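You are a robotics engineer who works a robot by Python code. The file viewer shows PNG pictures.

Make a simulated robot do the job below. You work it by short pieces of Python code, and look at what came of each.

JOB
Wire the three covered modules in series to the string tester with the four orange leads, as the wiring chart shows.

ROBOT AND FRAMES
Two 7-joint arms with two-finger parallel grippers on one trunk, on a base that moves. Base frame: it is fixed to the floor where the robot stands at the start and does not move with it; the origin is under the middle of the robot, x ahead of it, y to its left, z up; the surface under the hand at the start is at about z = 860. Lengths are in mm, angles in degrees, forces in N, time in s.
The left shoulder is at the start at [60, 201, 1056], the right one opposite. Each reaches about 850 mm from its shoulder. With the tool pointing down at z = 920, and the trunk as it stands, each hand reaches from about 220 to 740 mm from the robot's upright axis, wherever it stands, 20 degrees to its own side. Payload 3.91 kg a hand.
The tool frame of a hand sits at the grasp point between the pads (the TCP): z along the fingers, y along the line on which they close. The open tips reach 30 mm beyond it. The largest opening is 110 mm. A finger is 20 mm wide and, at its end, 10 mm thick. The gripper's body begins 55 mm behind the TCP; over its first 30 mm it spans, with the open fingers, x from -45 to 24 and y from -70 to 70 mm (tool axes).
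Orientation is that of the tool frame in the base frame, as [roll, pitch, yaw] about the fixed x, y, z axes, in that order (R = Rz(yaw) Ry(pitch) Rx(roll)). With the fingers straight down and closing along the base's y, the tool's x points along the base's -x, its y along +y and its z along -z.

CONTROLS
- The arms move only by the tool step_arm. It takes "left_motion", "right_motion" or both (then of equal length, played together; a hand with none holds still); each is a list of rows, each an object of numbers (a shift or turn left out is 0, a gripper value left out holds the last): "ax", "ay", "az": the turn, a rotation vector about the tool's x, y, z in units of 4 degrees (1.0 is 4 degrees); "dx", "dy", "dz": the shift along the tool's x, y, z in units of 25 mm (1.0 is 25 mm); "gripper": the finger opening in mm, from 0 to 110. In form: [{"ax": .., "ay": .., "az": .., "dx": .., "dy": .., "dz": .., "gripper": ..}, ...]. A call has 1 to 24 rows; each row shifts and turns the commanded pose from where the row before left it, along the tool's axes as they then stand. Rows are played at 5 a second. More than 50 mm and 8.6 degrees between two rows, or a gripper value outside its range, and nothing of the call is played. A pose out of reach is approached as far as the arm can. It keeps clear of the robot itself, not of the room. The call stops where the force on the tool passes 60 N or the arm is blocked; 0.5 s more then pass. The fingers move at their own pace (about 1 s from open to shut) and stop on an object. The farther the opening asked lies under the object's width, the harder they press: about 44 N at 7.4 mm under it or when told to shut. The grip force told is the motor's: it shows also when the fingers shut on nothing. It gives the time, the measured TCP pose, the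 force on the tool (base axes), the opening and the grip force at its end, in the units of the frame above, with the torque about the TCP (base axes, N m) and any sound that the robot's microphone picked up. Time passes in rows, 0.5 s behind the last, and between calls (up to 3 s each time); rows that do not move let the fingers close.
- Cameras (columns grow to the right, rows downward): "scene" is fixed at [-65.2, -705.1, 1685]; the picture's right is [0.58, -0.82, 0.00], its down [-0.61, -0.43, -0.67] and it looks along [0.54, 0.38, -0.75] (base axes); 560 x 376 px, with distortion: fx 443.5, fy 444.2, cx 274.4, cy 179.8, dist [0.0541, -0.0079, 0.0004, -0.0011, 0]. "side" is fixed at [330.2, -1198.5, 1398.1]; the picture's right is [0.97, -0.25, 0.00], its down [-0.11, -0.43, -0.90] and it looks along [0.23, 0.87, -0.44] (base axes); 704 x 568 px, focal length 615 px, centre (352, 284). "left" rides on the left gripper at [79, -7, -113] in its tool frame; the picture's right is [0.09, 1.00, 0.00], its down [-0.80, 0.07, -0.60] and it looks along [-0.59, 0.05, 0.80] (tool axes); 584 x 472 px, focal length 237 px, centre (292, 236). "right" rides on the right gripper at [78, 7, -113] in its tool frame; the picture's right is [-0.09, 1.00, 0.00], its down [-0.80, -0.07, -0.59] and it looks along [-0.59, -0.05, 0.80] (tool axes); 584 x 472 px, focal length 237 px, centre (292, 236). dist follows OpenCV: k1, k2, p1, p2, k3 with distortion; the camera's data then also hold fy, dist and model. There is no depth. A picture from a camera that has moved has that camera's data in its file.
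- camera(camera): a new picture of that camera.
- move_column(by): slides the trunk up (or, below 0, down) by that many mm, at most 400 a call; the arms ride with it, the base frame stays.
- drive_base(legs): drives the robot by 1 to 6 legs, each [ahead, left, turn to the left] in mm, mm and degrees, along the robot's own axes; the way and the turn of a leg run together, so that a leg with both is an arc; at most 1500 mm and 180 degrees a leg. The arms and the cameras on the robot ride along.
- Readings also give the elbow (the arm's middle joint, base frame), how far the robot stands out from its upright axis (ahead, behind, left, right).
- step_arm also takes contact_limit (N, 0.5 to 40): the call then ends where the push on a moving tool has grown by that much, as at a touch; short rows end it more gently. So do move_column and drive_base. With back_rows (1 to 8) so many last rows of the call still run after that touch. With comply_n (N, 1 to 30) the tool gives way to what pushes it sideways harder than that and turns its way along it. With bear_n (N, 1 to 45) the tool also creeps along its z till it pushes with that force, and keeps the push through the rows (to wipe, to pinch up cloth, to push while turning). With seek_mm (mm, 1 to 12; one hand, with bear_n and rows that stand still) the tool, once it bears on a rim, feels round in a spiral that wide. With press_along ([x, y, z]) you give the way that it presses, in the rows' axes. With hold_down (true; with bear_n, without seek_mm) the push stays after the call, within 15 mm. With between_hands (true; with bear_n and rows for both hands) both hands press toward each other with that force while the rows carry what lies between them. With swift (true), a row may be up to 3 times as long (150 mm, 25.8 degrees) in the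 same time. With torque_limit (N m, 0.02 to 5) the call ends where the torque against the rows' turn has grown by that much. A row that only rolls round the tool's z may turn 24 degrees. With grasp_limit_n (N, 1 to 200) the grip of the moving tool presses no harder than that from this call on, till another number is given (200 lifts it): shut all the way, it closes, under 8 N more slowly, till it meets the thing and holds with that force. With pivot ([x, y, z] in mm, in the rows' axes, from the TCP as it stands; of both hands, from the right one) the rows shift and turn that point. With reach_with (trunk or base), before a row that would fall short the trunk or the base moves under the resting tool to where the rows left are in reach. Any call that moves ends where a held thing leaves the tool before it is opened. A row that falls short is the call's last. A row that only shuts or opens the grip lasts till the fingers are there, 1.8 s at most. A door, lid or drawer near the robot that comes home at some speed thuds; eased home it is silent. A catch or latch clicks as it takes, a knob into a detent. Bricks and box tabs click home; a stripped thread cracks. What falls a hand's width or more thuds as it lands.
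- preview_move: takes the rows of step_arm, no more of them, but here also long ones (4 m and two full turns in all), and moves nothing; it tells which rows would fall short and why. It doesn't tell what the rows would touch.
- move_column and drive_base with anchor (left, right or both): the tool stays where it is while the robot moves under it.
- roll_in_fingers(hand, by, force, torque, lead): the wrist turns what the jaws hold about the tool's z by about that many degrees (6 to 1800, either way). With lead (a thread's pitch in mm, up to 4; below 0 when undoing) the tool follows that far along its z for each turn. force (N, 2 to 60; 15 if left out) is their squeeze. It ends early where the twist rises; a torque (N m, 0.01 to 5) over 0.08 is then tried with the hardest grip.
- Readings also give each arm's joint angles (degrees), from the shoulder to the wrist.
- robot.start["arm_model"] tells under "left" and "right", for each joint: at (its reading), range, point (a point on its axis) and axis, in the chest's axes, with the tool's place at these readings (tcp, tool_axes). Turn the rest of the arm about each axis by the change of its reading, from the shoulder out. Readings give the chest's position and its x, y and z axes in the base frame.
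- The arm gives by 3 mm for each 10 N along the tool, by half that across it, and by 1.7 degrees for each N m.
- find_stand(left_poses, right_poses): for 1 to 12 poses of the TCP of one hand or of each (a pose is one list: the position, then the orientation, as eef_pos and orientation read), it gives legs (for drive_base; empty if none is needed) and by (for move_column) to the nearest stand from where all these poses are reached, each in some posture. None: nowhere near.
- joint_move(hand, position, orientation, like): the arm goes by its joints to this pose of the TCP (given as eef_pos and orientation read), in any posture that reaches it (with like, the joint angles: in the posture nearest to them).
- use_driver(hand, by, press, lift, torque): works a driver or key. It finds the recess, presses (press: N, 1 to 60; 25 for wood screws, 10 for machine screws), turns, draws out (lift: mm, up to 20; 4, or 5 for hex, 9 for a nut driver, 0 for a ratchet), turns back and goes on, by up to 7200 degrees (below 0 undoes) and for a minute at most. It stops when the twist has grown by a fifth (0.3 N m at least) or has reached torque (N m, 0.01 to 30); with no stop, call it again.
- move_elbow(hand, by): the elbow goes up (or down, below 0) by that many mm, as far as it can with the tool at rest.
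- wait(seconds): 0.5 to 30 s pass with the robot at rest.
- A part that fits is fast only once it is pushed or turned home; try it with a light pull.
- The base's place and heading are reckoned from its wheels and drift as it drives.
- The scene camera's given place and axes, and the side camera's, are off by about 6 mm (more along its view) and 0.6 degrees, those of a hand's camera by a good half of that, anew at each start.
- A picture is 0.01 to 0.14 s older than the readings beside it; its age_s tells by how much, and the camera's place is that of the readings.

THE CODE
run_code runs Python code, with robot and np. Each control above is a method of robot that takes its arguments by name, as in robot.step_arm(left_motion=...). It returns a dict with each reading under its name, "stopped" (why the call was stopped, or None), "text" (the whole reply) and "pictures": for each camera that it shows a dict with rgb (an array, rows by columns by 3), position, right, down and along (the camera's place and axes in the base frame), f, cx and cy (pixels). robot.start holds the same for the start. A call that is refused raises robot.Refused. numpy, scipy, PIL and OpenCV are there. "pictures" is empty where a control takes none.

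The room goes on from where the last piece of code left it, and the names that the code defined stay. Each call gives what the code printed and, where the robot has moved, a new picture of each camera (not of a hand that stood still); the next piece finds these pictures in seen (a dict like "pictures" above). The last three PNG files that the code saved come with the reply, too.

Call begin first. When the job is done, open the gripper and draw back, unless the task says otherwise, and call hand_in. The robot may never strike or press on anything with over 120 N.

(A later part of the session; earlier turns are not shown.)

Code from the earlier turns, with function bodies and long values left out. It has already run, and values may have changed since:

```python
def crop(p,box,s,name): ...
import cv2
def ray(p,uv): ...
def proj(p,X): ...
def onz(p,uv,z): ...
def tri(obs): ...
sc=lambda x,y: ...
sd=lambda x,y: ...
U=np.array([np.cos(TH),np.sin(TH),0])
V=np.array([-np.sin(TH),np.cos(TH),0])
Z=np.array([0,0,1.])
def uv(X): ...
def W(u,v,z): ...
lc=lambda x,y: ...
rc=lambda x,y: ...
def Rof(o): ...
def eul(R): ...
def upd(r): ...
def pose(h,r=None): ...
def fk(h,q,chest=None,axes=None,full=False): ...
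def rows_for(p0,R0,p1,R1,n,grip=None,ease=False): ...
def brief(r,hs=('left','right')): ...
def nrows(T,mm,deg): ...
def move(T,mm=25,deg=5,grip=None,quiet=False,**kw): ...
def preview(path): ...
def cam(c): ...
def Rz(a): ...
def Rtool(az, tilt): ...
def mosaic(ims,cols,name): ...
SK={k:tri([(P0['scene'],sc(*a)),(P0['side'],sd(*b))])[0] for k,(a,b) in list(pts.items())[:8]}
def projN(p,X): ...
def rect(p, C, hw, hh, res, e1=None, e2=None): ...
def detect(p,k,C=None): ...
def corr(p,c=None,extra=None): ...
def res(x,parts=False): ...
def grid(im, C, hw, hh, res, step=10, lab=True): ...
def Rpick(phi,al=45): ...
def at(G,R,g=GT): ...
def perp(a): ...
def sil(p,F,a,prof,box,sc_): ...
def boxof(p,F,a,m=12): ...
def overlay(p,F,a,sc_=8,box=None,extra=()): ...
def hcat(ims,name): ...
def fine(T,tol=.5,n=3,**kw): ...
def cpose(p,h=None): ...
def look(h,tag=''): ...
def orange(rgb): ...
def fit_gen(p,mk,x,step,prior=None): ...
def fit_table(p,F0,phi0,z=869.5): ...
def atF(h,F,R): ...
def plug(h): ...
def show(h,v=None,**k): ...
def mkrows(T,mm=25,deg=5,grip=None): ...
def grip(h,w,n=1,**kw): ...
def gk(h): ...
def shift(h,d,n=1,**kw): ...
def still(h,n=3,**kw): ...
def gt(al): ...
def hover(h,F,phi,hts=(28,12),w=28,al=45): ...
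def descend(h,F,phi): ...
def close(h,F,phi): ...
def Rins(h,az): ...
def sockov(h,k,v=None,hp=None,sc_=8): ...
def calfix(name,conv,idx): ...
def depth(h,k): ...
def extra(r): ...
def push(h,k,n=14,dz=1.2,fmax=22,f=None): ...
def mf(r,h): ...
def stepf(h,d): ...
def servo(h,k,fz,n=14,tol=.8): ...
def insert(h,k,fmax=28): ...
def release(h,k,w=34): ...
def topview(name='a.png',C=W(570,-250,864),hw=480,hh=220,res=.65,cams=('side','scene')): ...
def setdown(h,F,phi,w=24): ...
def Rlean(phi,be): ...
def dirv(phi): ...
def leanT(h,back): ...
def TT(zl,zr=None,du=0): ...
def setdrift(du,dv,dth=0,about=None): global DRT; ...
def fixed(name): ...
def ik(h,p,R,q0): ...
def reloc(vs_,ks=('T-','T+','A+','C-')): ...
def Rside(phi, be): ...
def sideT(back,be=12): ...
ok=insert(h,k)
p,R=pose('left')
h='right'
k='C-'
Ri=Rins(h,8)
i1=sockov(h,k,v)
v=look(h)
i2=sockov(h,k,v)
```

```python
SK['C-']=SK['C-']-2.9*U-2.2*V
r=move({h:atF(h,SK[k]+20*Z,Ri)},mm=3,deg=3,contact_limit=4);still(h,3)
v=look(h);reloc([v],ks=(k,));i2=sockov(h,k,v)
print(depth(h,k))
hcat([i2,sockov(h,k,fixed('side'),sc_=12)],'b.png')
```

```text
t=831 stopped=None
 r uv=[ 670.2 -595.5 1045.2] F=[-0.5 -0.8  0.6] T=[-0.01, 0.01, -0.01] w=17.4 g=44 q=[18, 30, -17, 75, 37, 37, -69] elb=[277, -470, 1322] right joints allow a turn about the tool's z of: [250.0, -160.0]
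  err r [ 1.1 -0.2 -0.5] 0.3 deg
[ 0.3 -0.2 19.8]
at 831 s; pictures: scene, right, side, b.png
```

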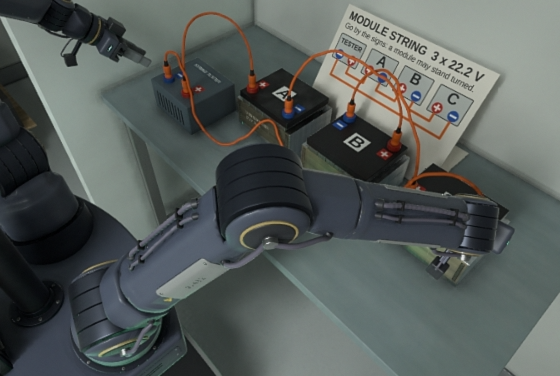

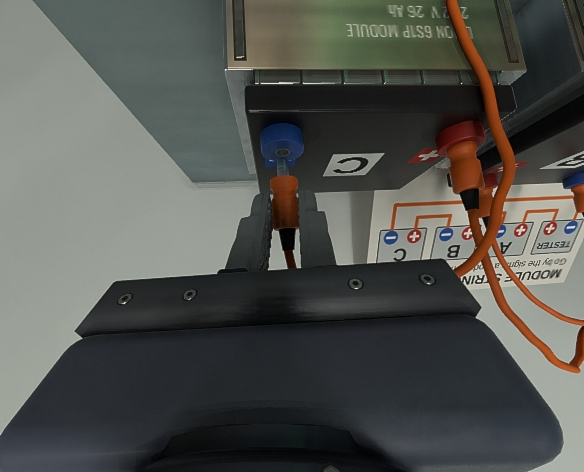

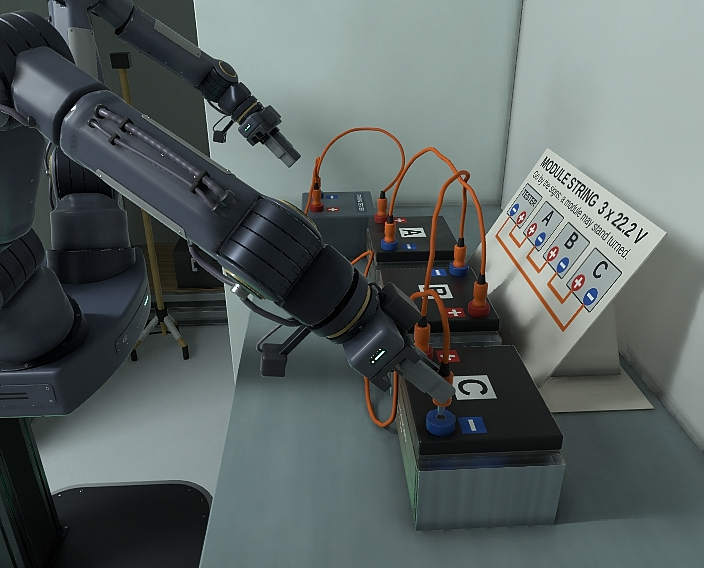

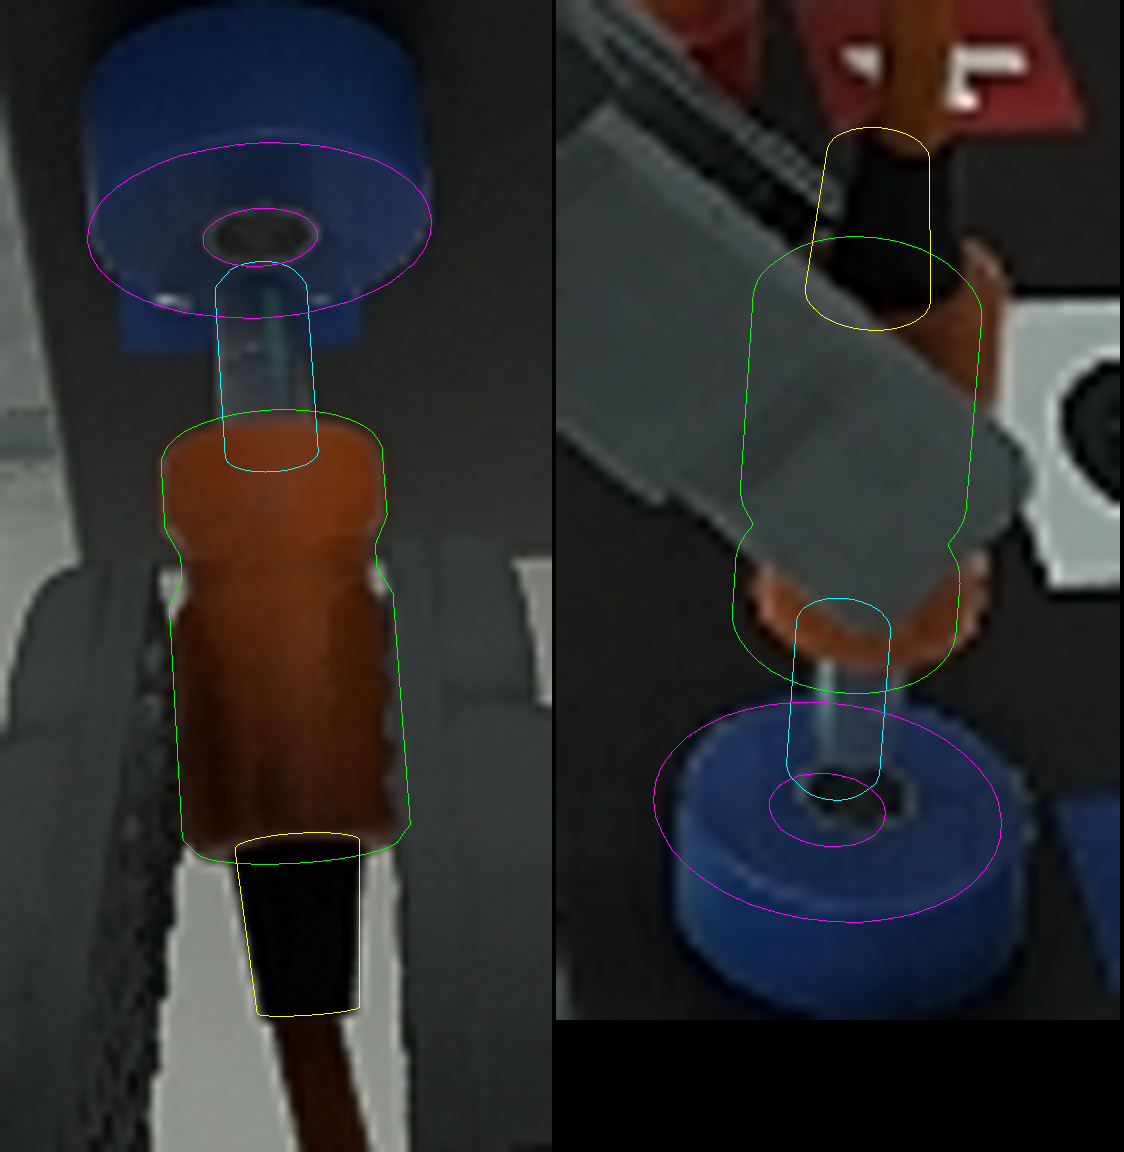

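```python
ok=insert(h,k);print(ok)
hcat([sockov(h,k),sockov(h,k,fixed('side'),sc_=12)],'c.png')
```

```text
0 [-0.8 -0.2 17.7] [ 0.3 -0.   0. ] [-0.01, -0.01, 0.0] 17.4 
1 [-0.4 -0.1 16.3] [-0.3  0.1 -0.3] [-0.01, -0.03, 0.0] 17.4 
2 [-0.7  0.8 14.4] [ 0.2 -0.  -0.5] [0.0, 0.01, 0.0] 17.4 
3 [-0.2  1.  12.9] [-0.2 -0.1 -0.2] [0.02, 0.01, -0.04] 17.4 
4 [ 0.3  0.9 12.1] [ 0.4 -0.1 -0. ] [0.0, 0.0, 0.04] 17.4 
5 [ 0.1  0.9 11.1] [1.4 0.1 1.1] [-0.03, -0.14, 0.01] 17.4 
6 [ 0.2  0.9 10.1] [1.3 0.9 2.7] [-0.01, -0.13, 0.01] 17.4 
7 [-0.2  0.3  8.5] [1.2 0.9 3.4] [-0.01, -0.13, 0.01] 17.4 
8 [-0.7  0.7 10.3] [1.  1.4 6.3] [0.01, -0.16, 0.0] 17.4 
9 [ 0.6 -0.4  7.4] [0.5 0.3 4. ] [0.02, -0.1, 0.01] 17.4 
10 [0.2 0.5 4.3] [0.1 0.2 6. ] [0.01, -0.16, -0.01] 17.4 
11 [0.2 1.2 6.1] [-0.6  0.5  8.7] [0.0, -0.11, -0.01] 17.4 
12 [0.3 1.2 5.7] [-0.1  0.  10.4] [-0.04, -0.19, 0.03] 17.4 
13 [0.5 0.2 3.4] [-1.3  0.1 13.2] [0.01, -0.21, 0.01] 17.4 
14 [1.1 0.7 3. ] [-0.3  0.3 15.9] [0.01, -0.29, -0.02] 17.4 
15 [1.1 0.7 2.6] [-1.1  0.1 17.7] [-0.06, -0.3, 0.02] 17.4 
16 [-0.9  2.2 -1.8] [ 1.1 -0.4 13.9] [-0.04, -0.32, -0.01] 17.4 snap
17 [-0.8  2.2 -1.7] [ 0.1  1.1 18.4] [0.01, -0.31, 0.04] 17.4 
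True
at 848 s; pictures: scene, right, side, c.png
```

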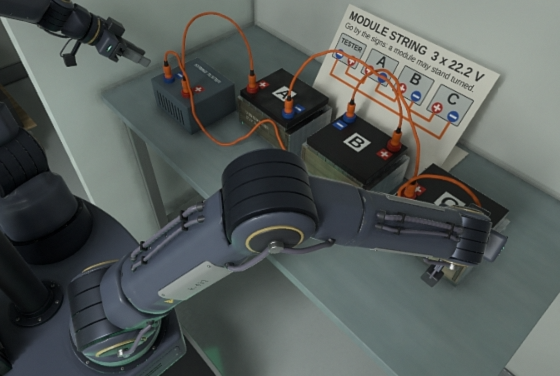

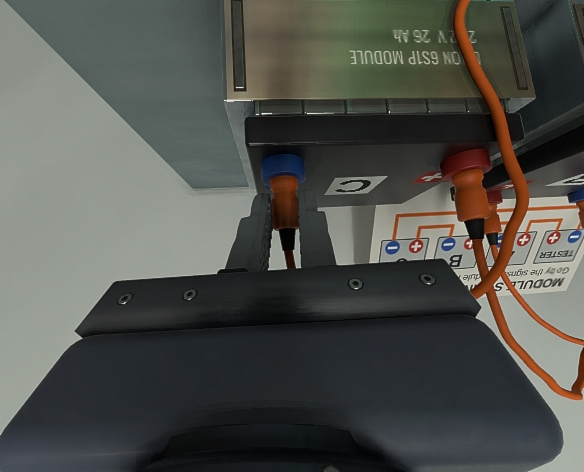

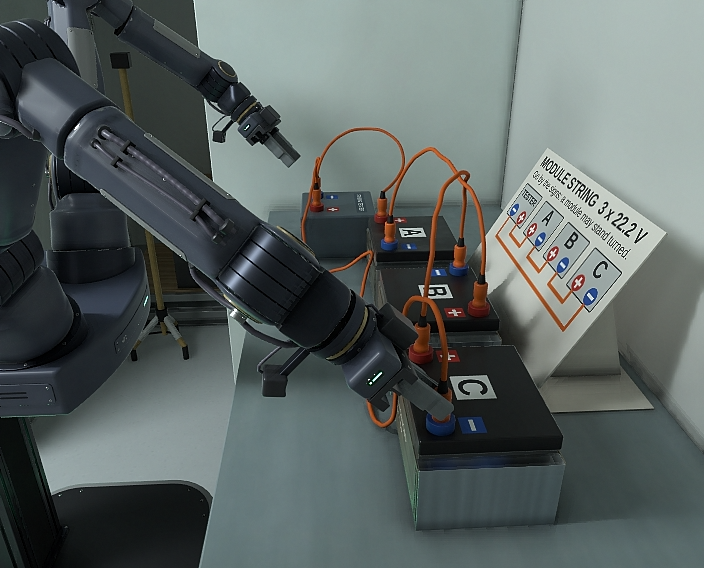

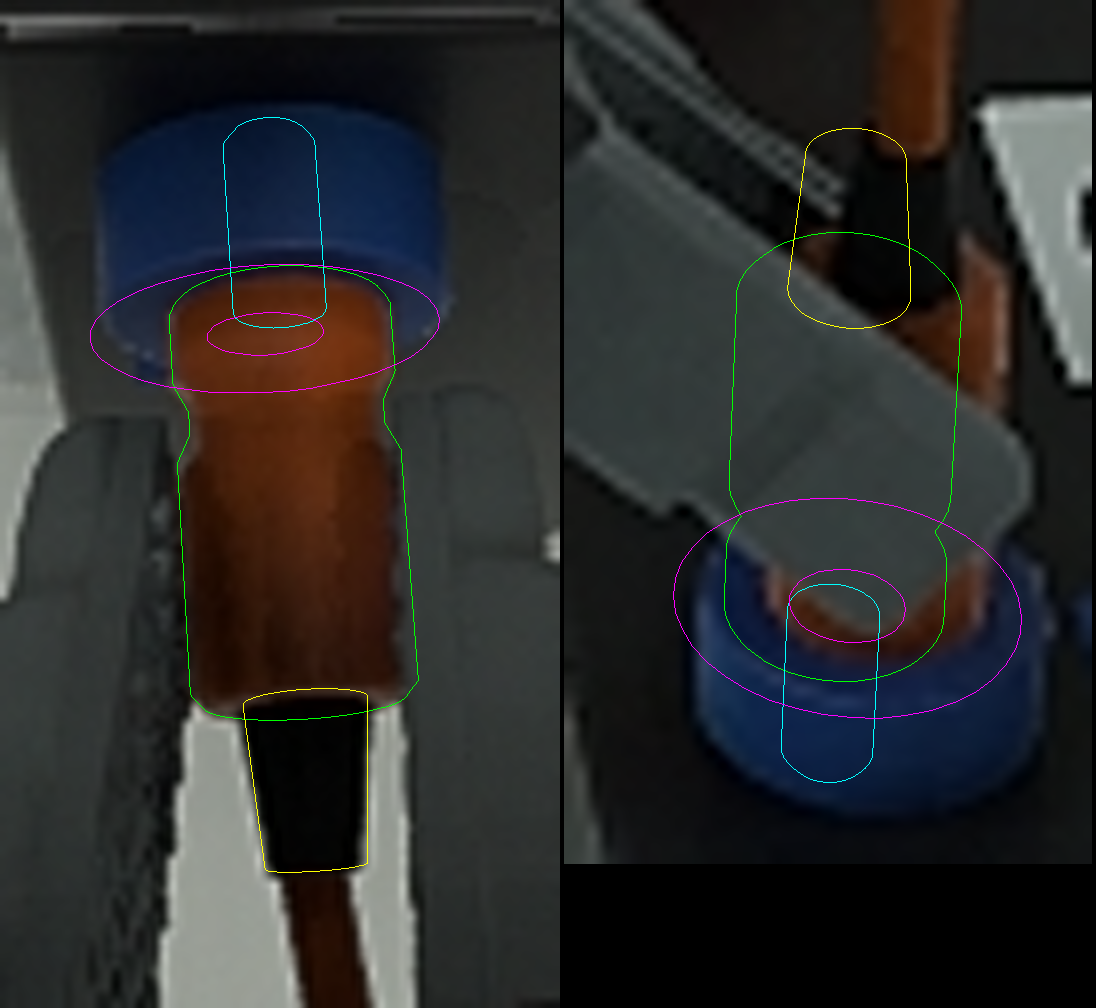

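```python
release('right','C-')
p,R=pose('right');r=move({'right':(p-90*R[:,2],R)},mm=10,contact_limit=5)
vC=look('right')
r=move({'right':(W(520,-520,1150),Rtool(5,45))},mm=15,contact_limit=6)
```

```text
[-0.8  2.1 -1.8] [-0.4 -0.1 13.4] [0.02, -0.25, 0.02] 
   [-0.8  2.1 -1.8] [ 2.  -0.5  8.3] [-0.03, -0.34, 0.05] 
   [-0.8  2.1 -1.9] [ 0.6 -0.   3.7] [-0.03, -0.21, 0.01] 
   [ 0.5  2.1 -1.4] [-0.3 -0.5 -2.2] [0.01, -0.05, 0.01] 
   [ 0.6  2.1 -1.4] [-0.8 -0.8 -3.5] [0.04, 0.02, -0.04] 
   [ 0.5  2.1 -1.4] [-0.6 -0.1 -1.7] [0.02, 0.05, -0.01] 
   [ 0.5  2.1 -1.4] [ 0.5  0.5 -0.2] [0.02, -0.03, 0.0] 
t=857 stopped=None
 r uv=[ 669.1 -595.7 1023. ] F=[0.2 0.4 0.3] T=[-0.02, 0.02, -0.02] w=34.6 g=0 q=[19, 32, -17, 76, 40, 35, -72] elb=[286, -477, 1319] right joints allow a turn about the tool's z of: [260.0, -160.0]
t=861 stopped=None
 r uv=[ 606.6 -602.8 1088.3] F=[ 0.2 -0.6 -0.6] T=[0.0, -0.03, 0.01] w=34.6 g=0 q=[18, 19, -20, 83, 35, 40, -70] elb=[224, -463, 1355] right joints allow a turn about the tool's z of: [260.0, -110.0]
  err r [-0.1  1.6  1. ] 0.1 deg
t=867 stopped=None
 r uv=[ 518.5 -519.8 1149.7] F=[ 0.4  0.4 -0.2] T=[0.01, -0.03, 0.01] w=34.6 g=0 q=[6, -5, -18, 104, 10, 35, -43] elb=[95, -431, 1384] right joints allow a turn about the tool's z of: [220.0, -130.0]
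  err r [-1.5  0.2 -0.3] 0.4 deg
at 867 s; pictures: scene, right, side
```

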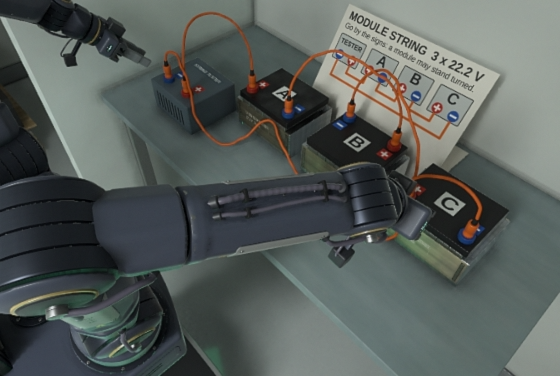

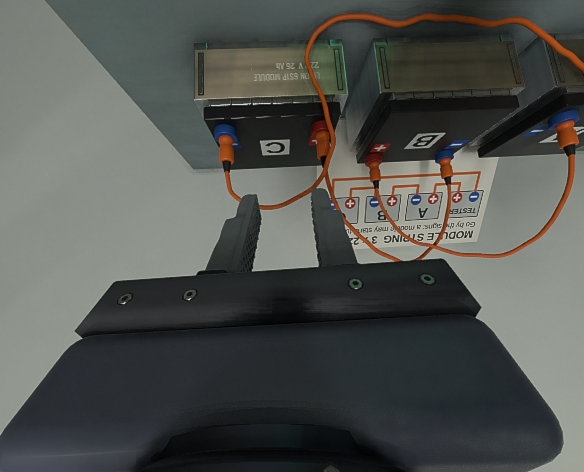

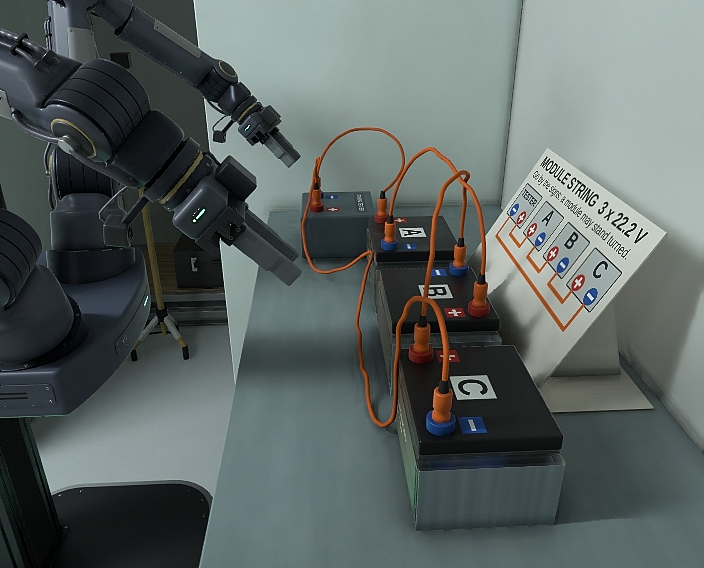

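```python
T={'right':(W(400,-250,1120),Rtool(5,50)),'left':(W(400,150,1130),Rtool(-15,45))}
r=preview([T])
if 'short' not in r['text']: r=move(T,mm=15,contact_limit=8)
r=upd(robot.wait(seconds=3));print(r.get('heard'))
from PIL import Image
vs={c:(fixed(c) if c in('side','scene') else look(c)) for c in('side','scene','left','right')}
def crop(v,k,half=38,out=300):
    C=SK[k]+18*Z;q=projN(v,np.array([C]))[0];rr=v['f']*half/((C-v['position'])@v['along'])
    M=np.array([[out/(2*rr),0,out/2-q[0]*out/(2*rr)],[0,out/(2*rr),out/2-q[1]*out/(2*rr)]])
    im=cv2.warpAffine(np.ascontiguousarray(v['rgb']),M,(out,out),flags=cv2.INTER_CUBIC)
    if 'hand' in v: im=np.ascontiguousarray(im[::-1,::-1])
    cv2.putText(im,k,(5,22),0,.8,(255,255,0),2);return im
ks=['T-','T+','A+','A-','B-','B+','C+','C-']
rows=[np.hstack([crop(vs[c],k,out=220) for k in ks]) for c in('side','scene')]
rows.append(np.hstack([crop(vs['left' if k[0] in 'T' or k=='A+' else 'right'],k,out=220) for k in ks]))
Image.fromarray(np.vstack(rows)).save('plugs.png')
s0=robot.start['pictures']['side']['rgb'];s1=vs['side']['rgb']
Image.fromarray(np.hstack([s0[100:,240:],s1[100:,240:],(s0[100:,240:]//2+s1[100:,240:]//2)])).save('cmp.png')
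Image.fromarray(cv2.resize(vs['scene']['rgb'][0:170,310:510],None,fx=5,fy=5,interpolation=cv2.INTER_CUBIC)).save('chart.png')
```

```text
every row is in reach
t=880 stopped=None
 r uv=[ 403.5 -248.7 1119.1] F=[-0.1 -0.4 -0.6] T=[-0.01, 0.0, 0.04] w=34.6 g=0 q=[30, -31, 54, 139, -18, 20, 29] elb=[-34, -339, 1371]
 l uv=[ 399.1  150.9 1128.4] F=[-0.1 -0.4  0. ] T=[0.04, 0.0, -0.01] w=34.6 g=0 q=[82, -44, 34, 131, 60, 62, -90] elb=[87, -53, 1377] left joints allow a turn about the tool's z of: [200.0, -270.0] right joints allow a turn about the tool's z of: [160.0, -240.0]
  err r [ 3.5  1.3 -0.9] 0.1 deg
  err l [-0.9  0.9 -1.6] 0.3 deg
None
at 883 s; pictures: scene, right, left, side, plugs.png, cmp.png, chart.png
```

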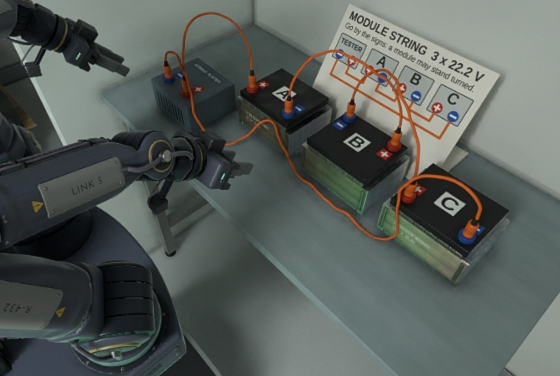

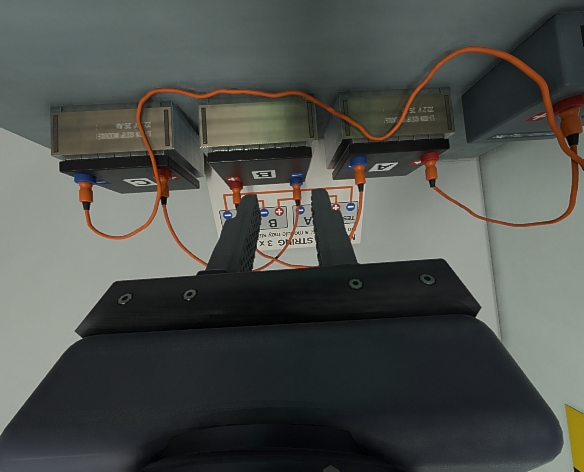

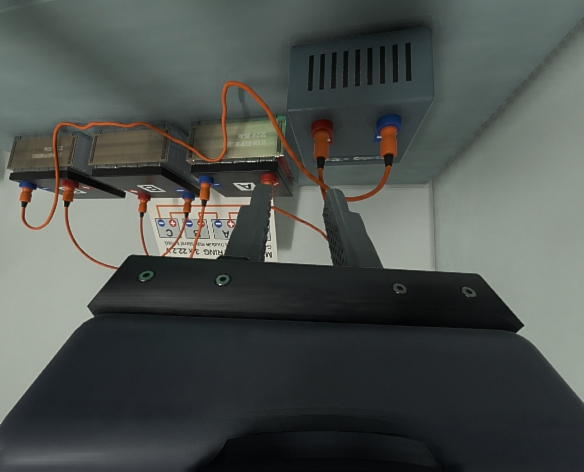

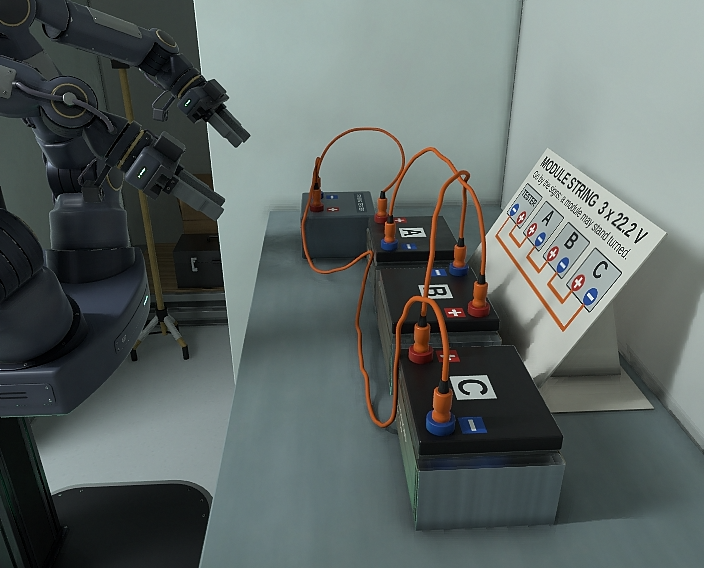

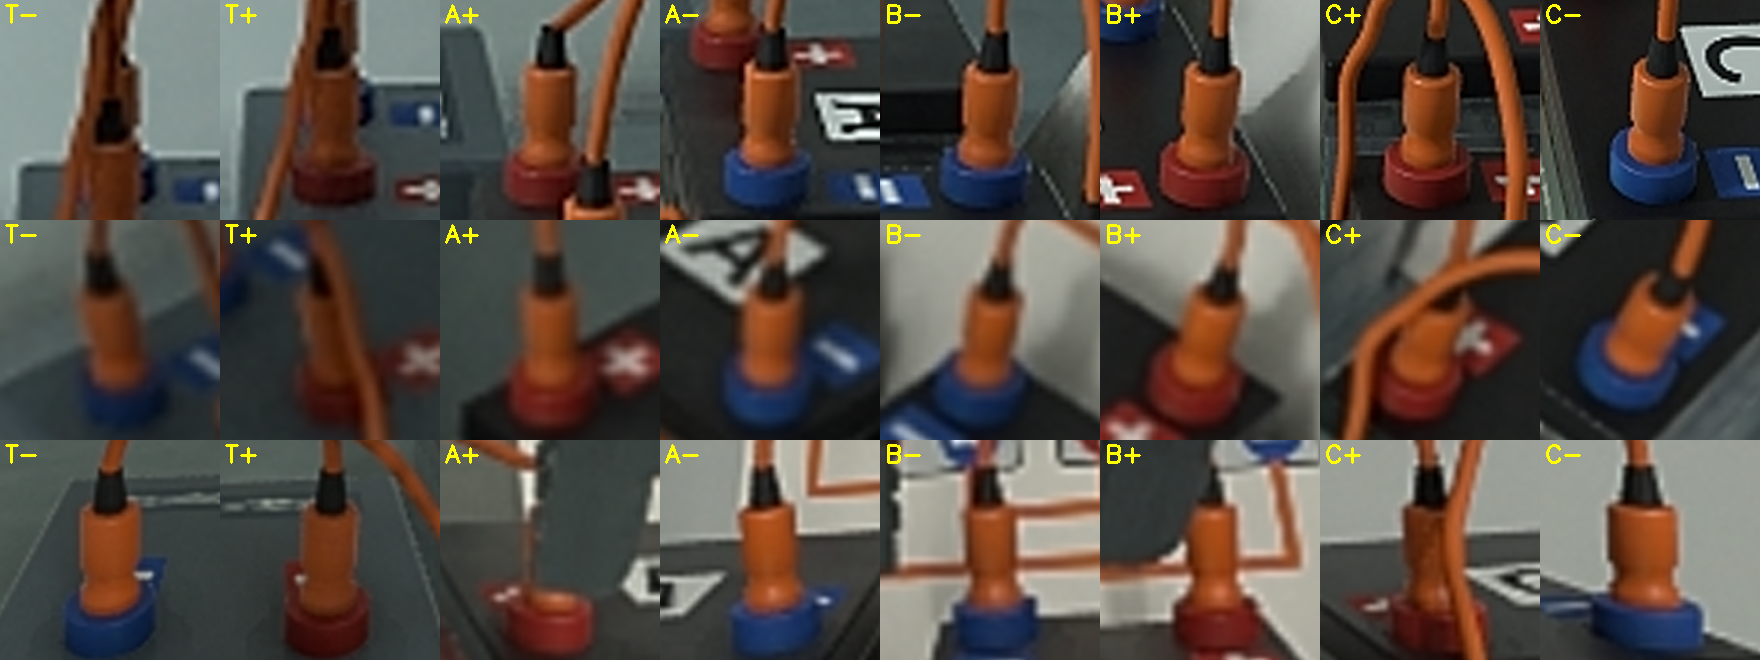

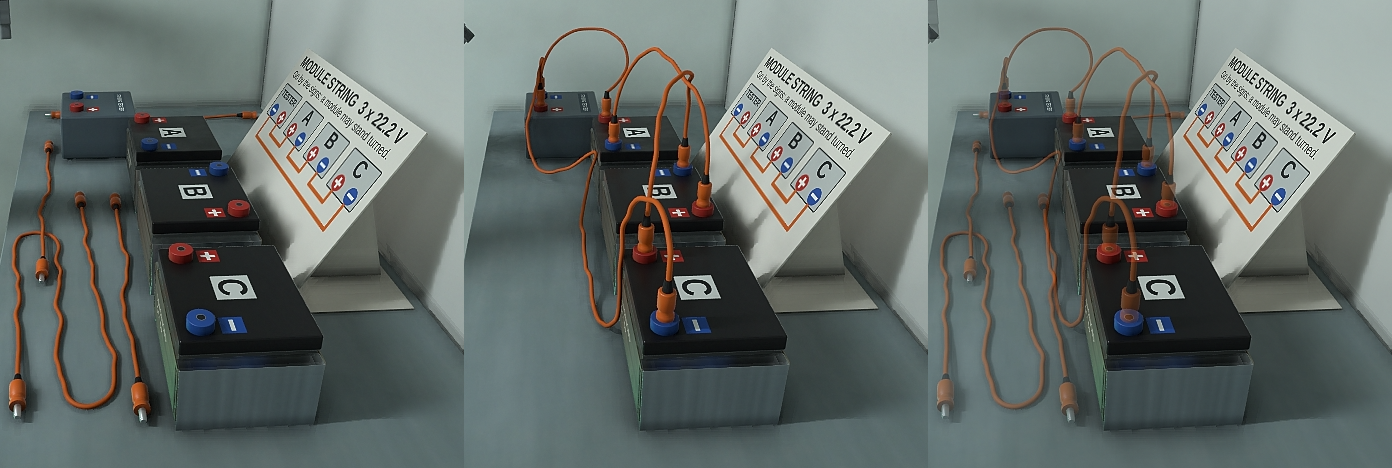

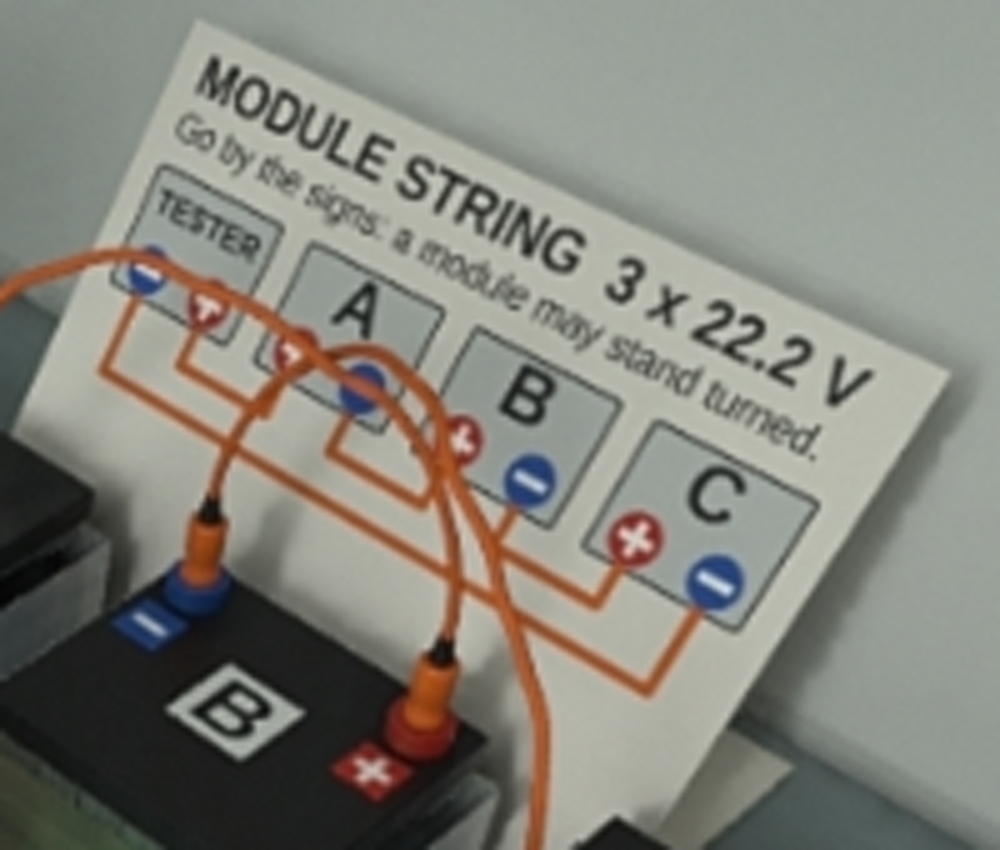

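Request:
hand_in()

```text
Handed in.
```

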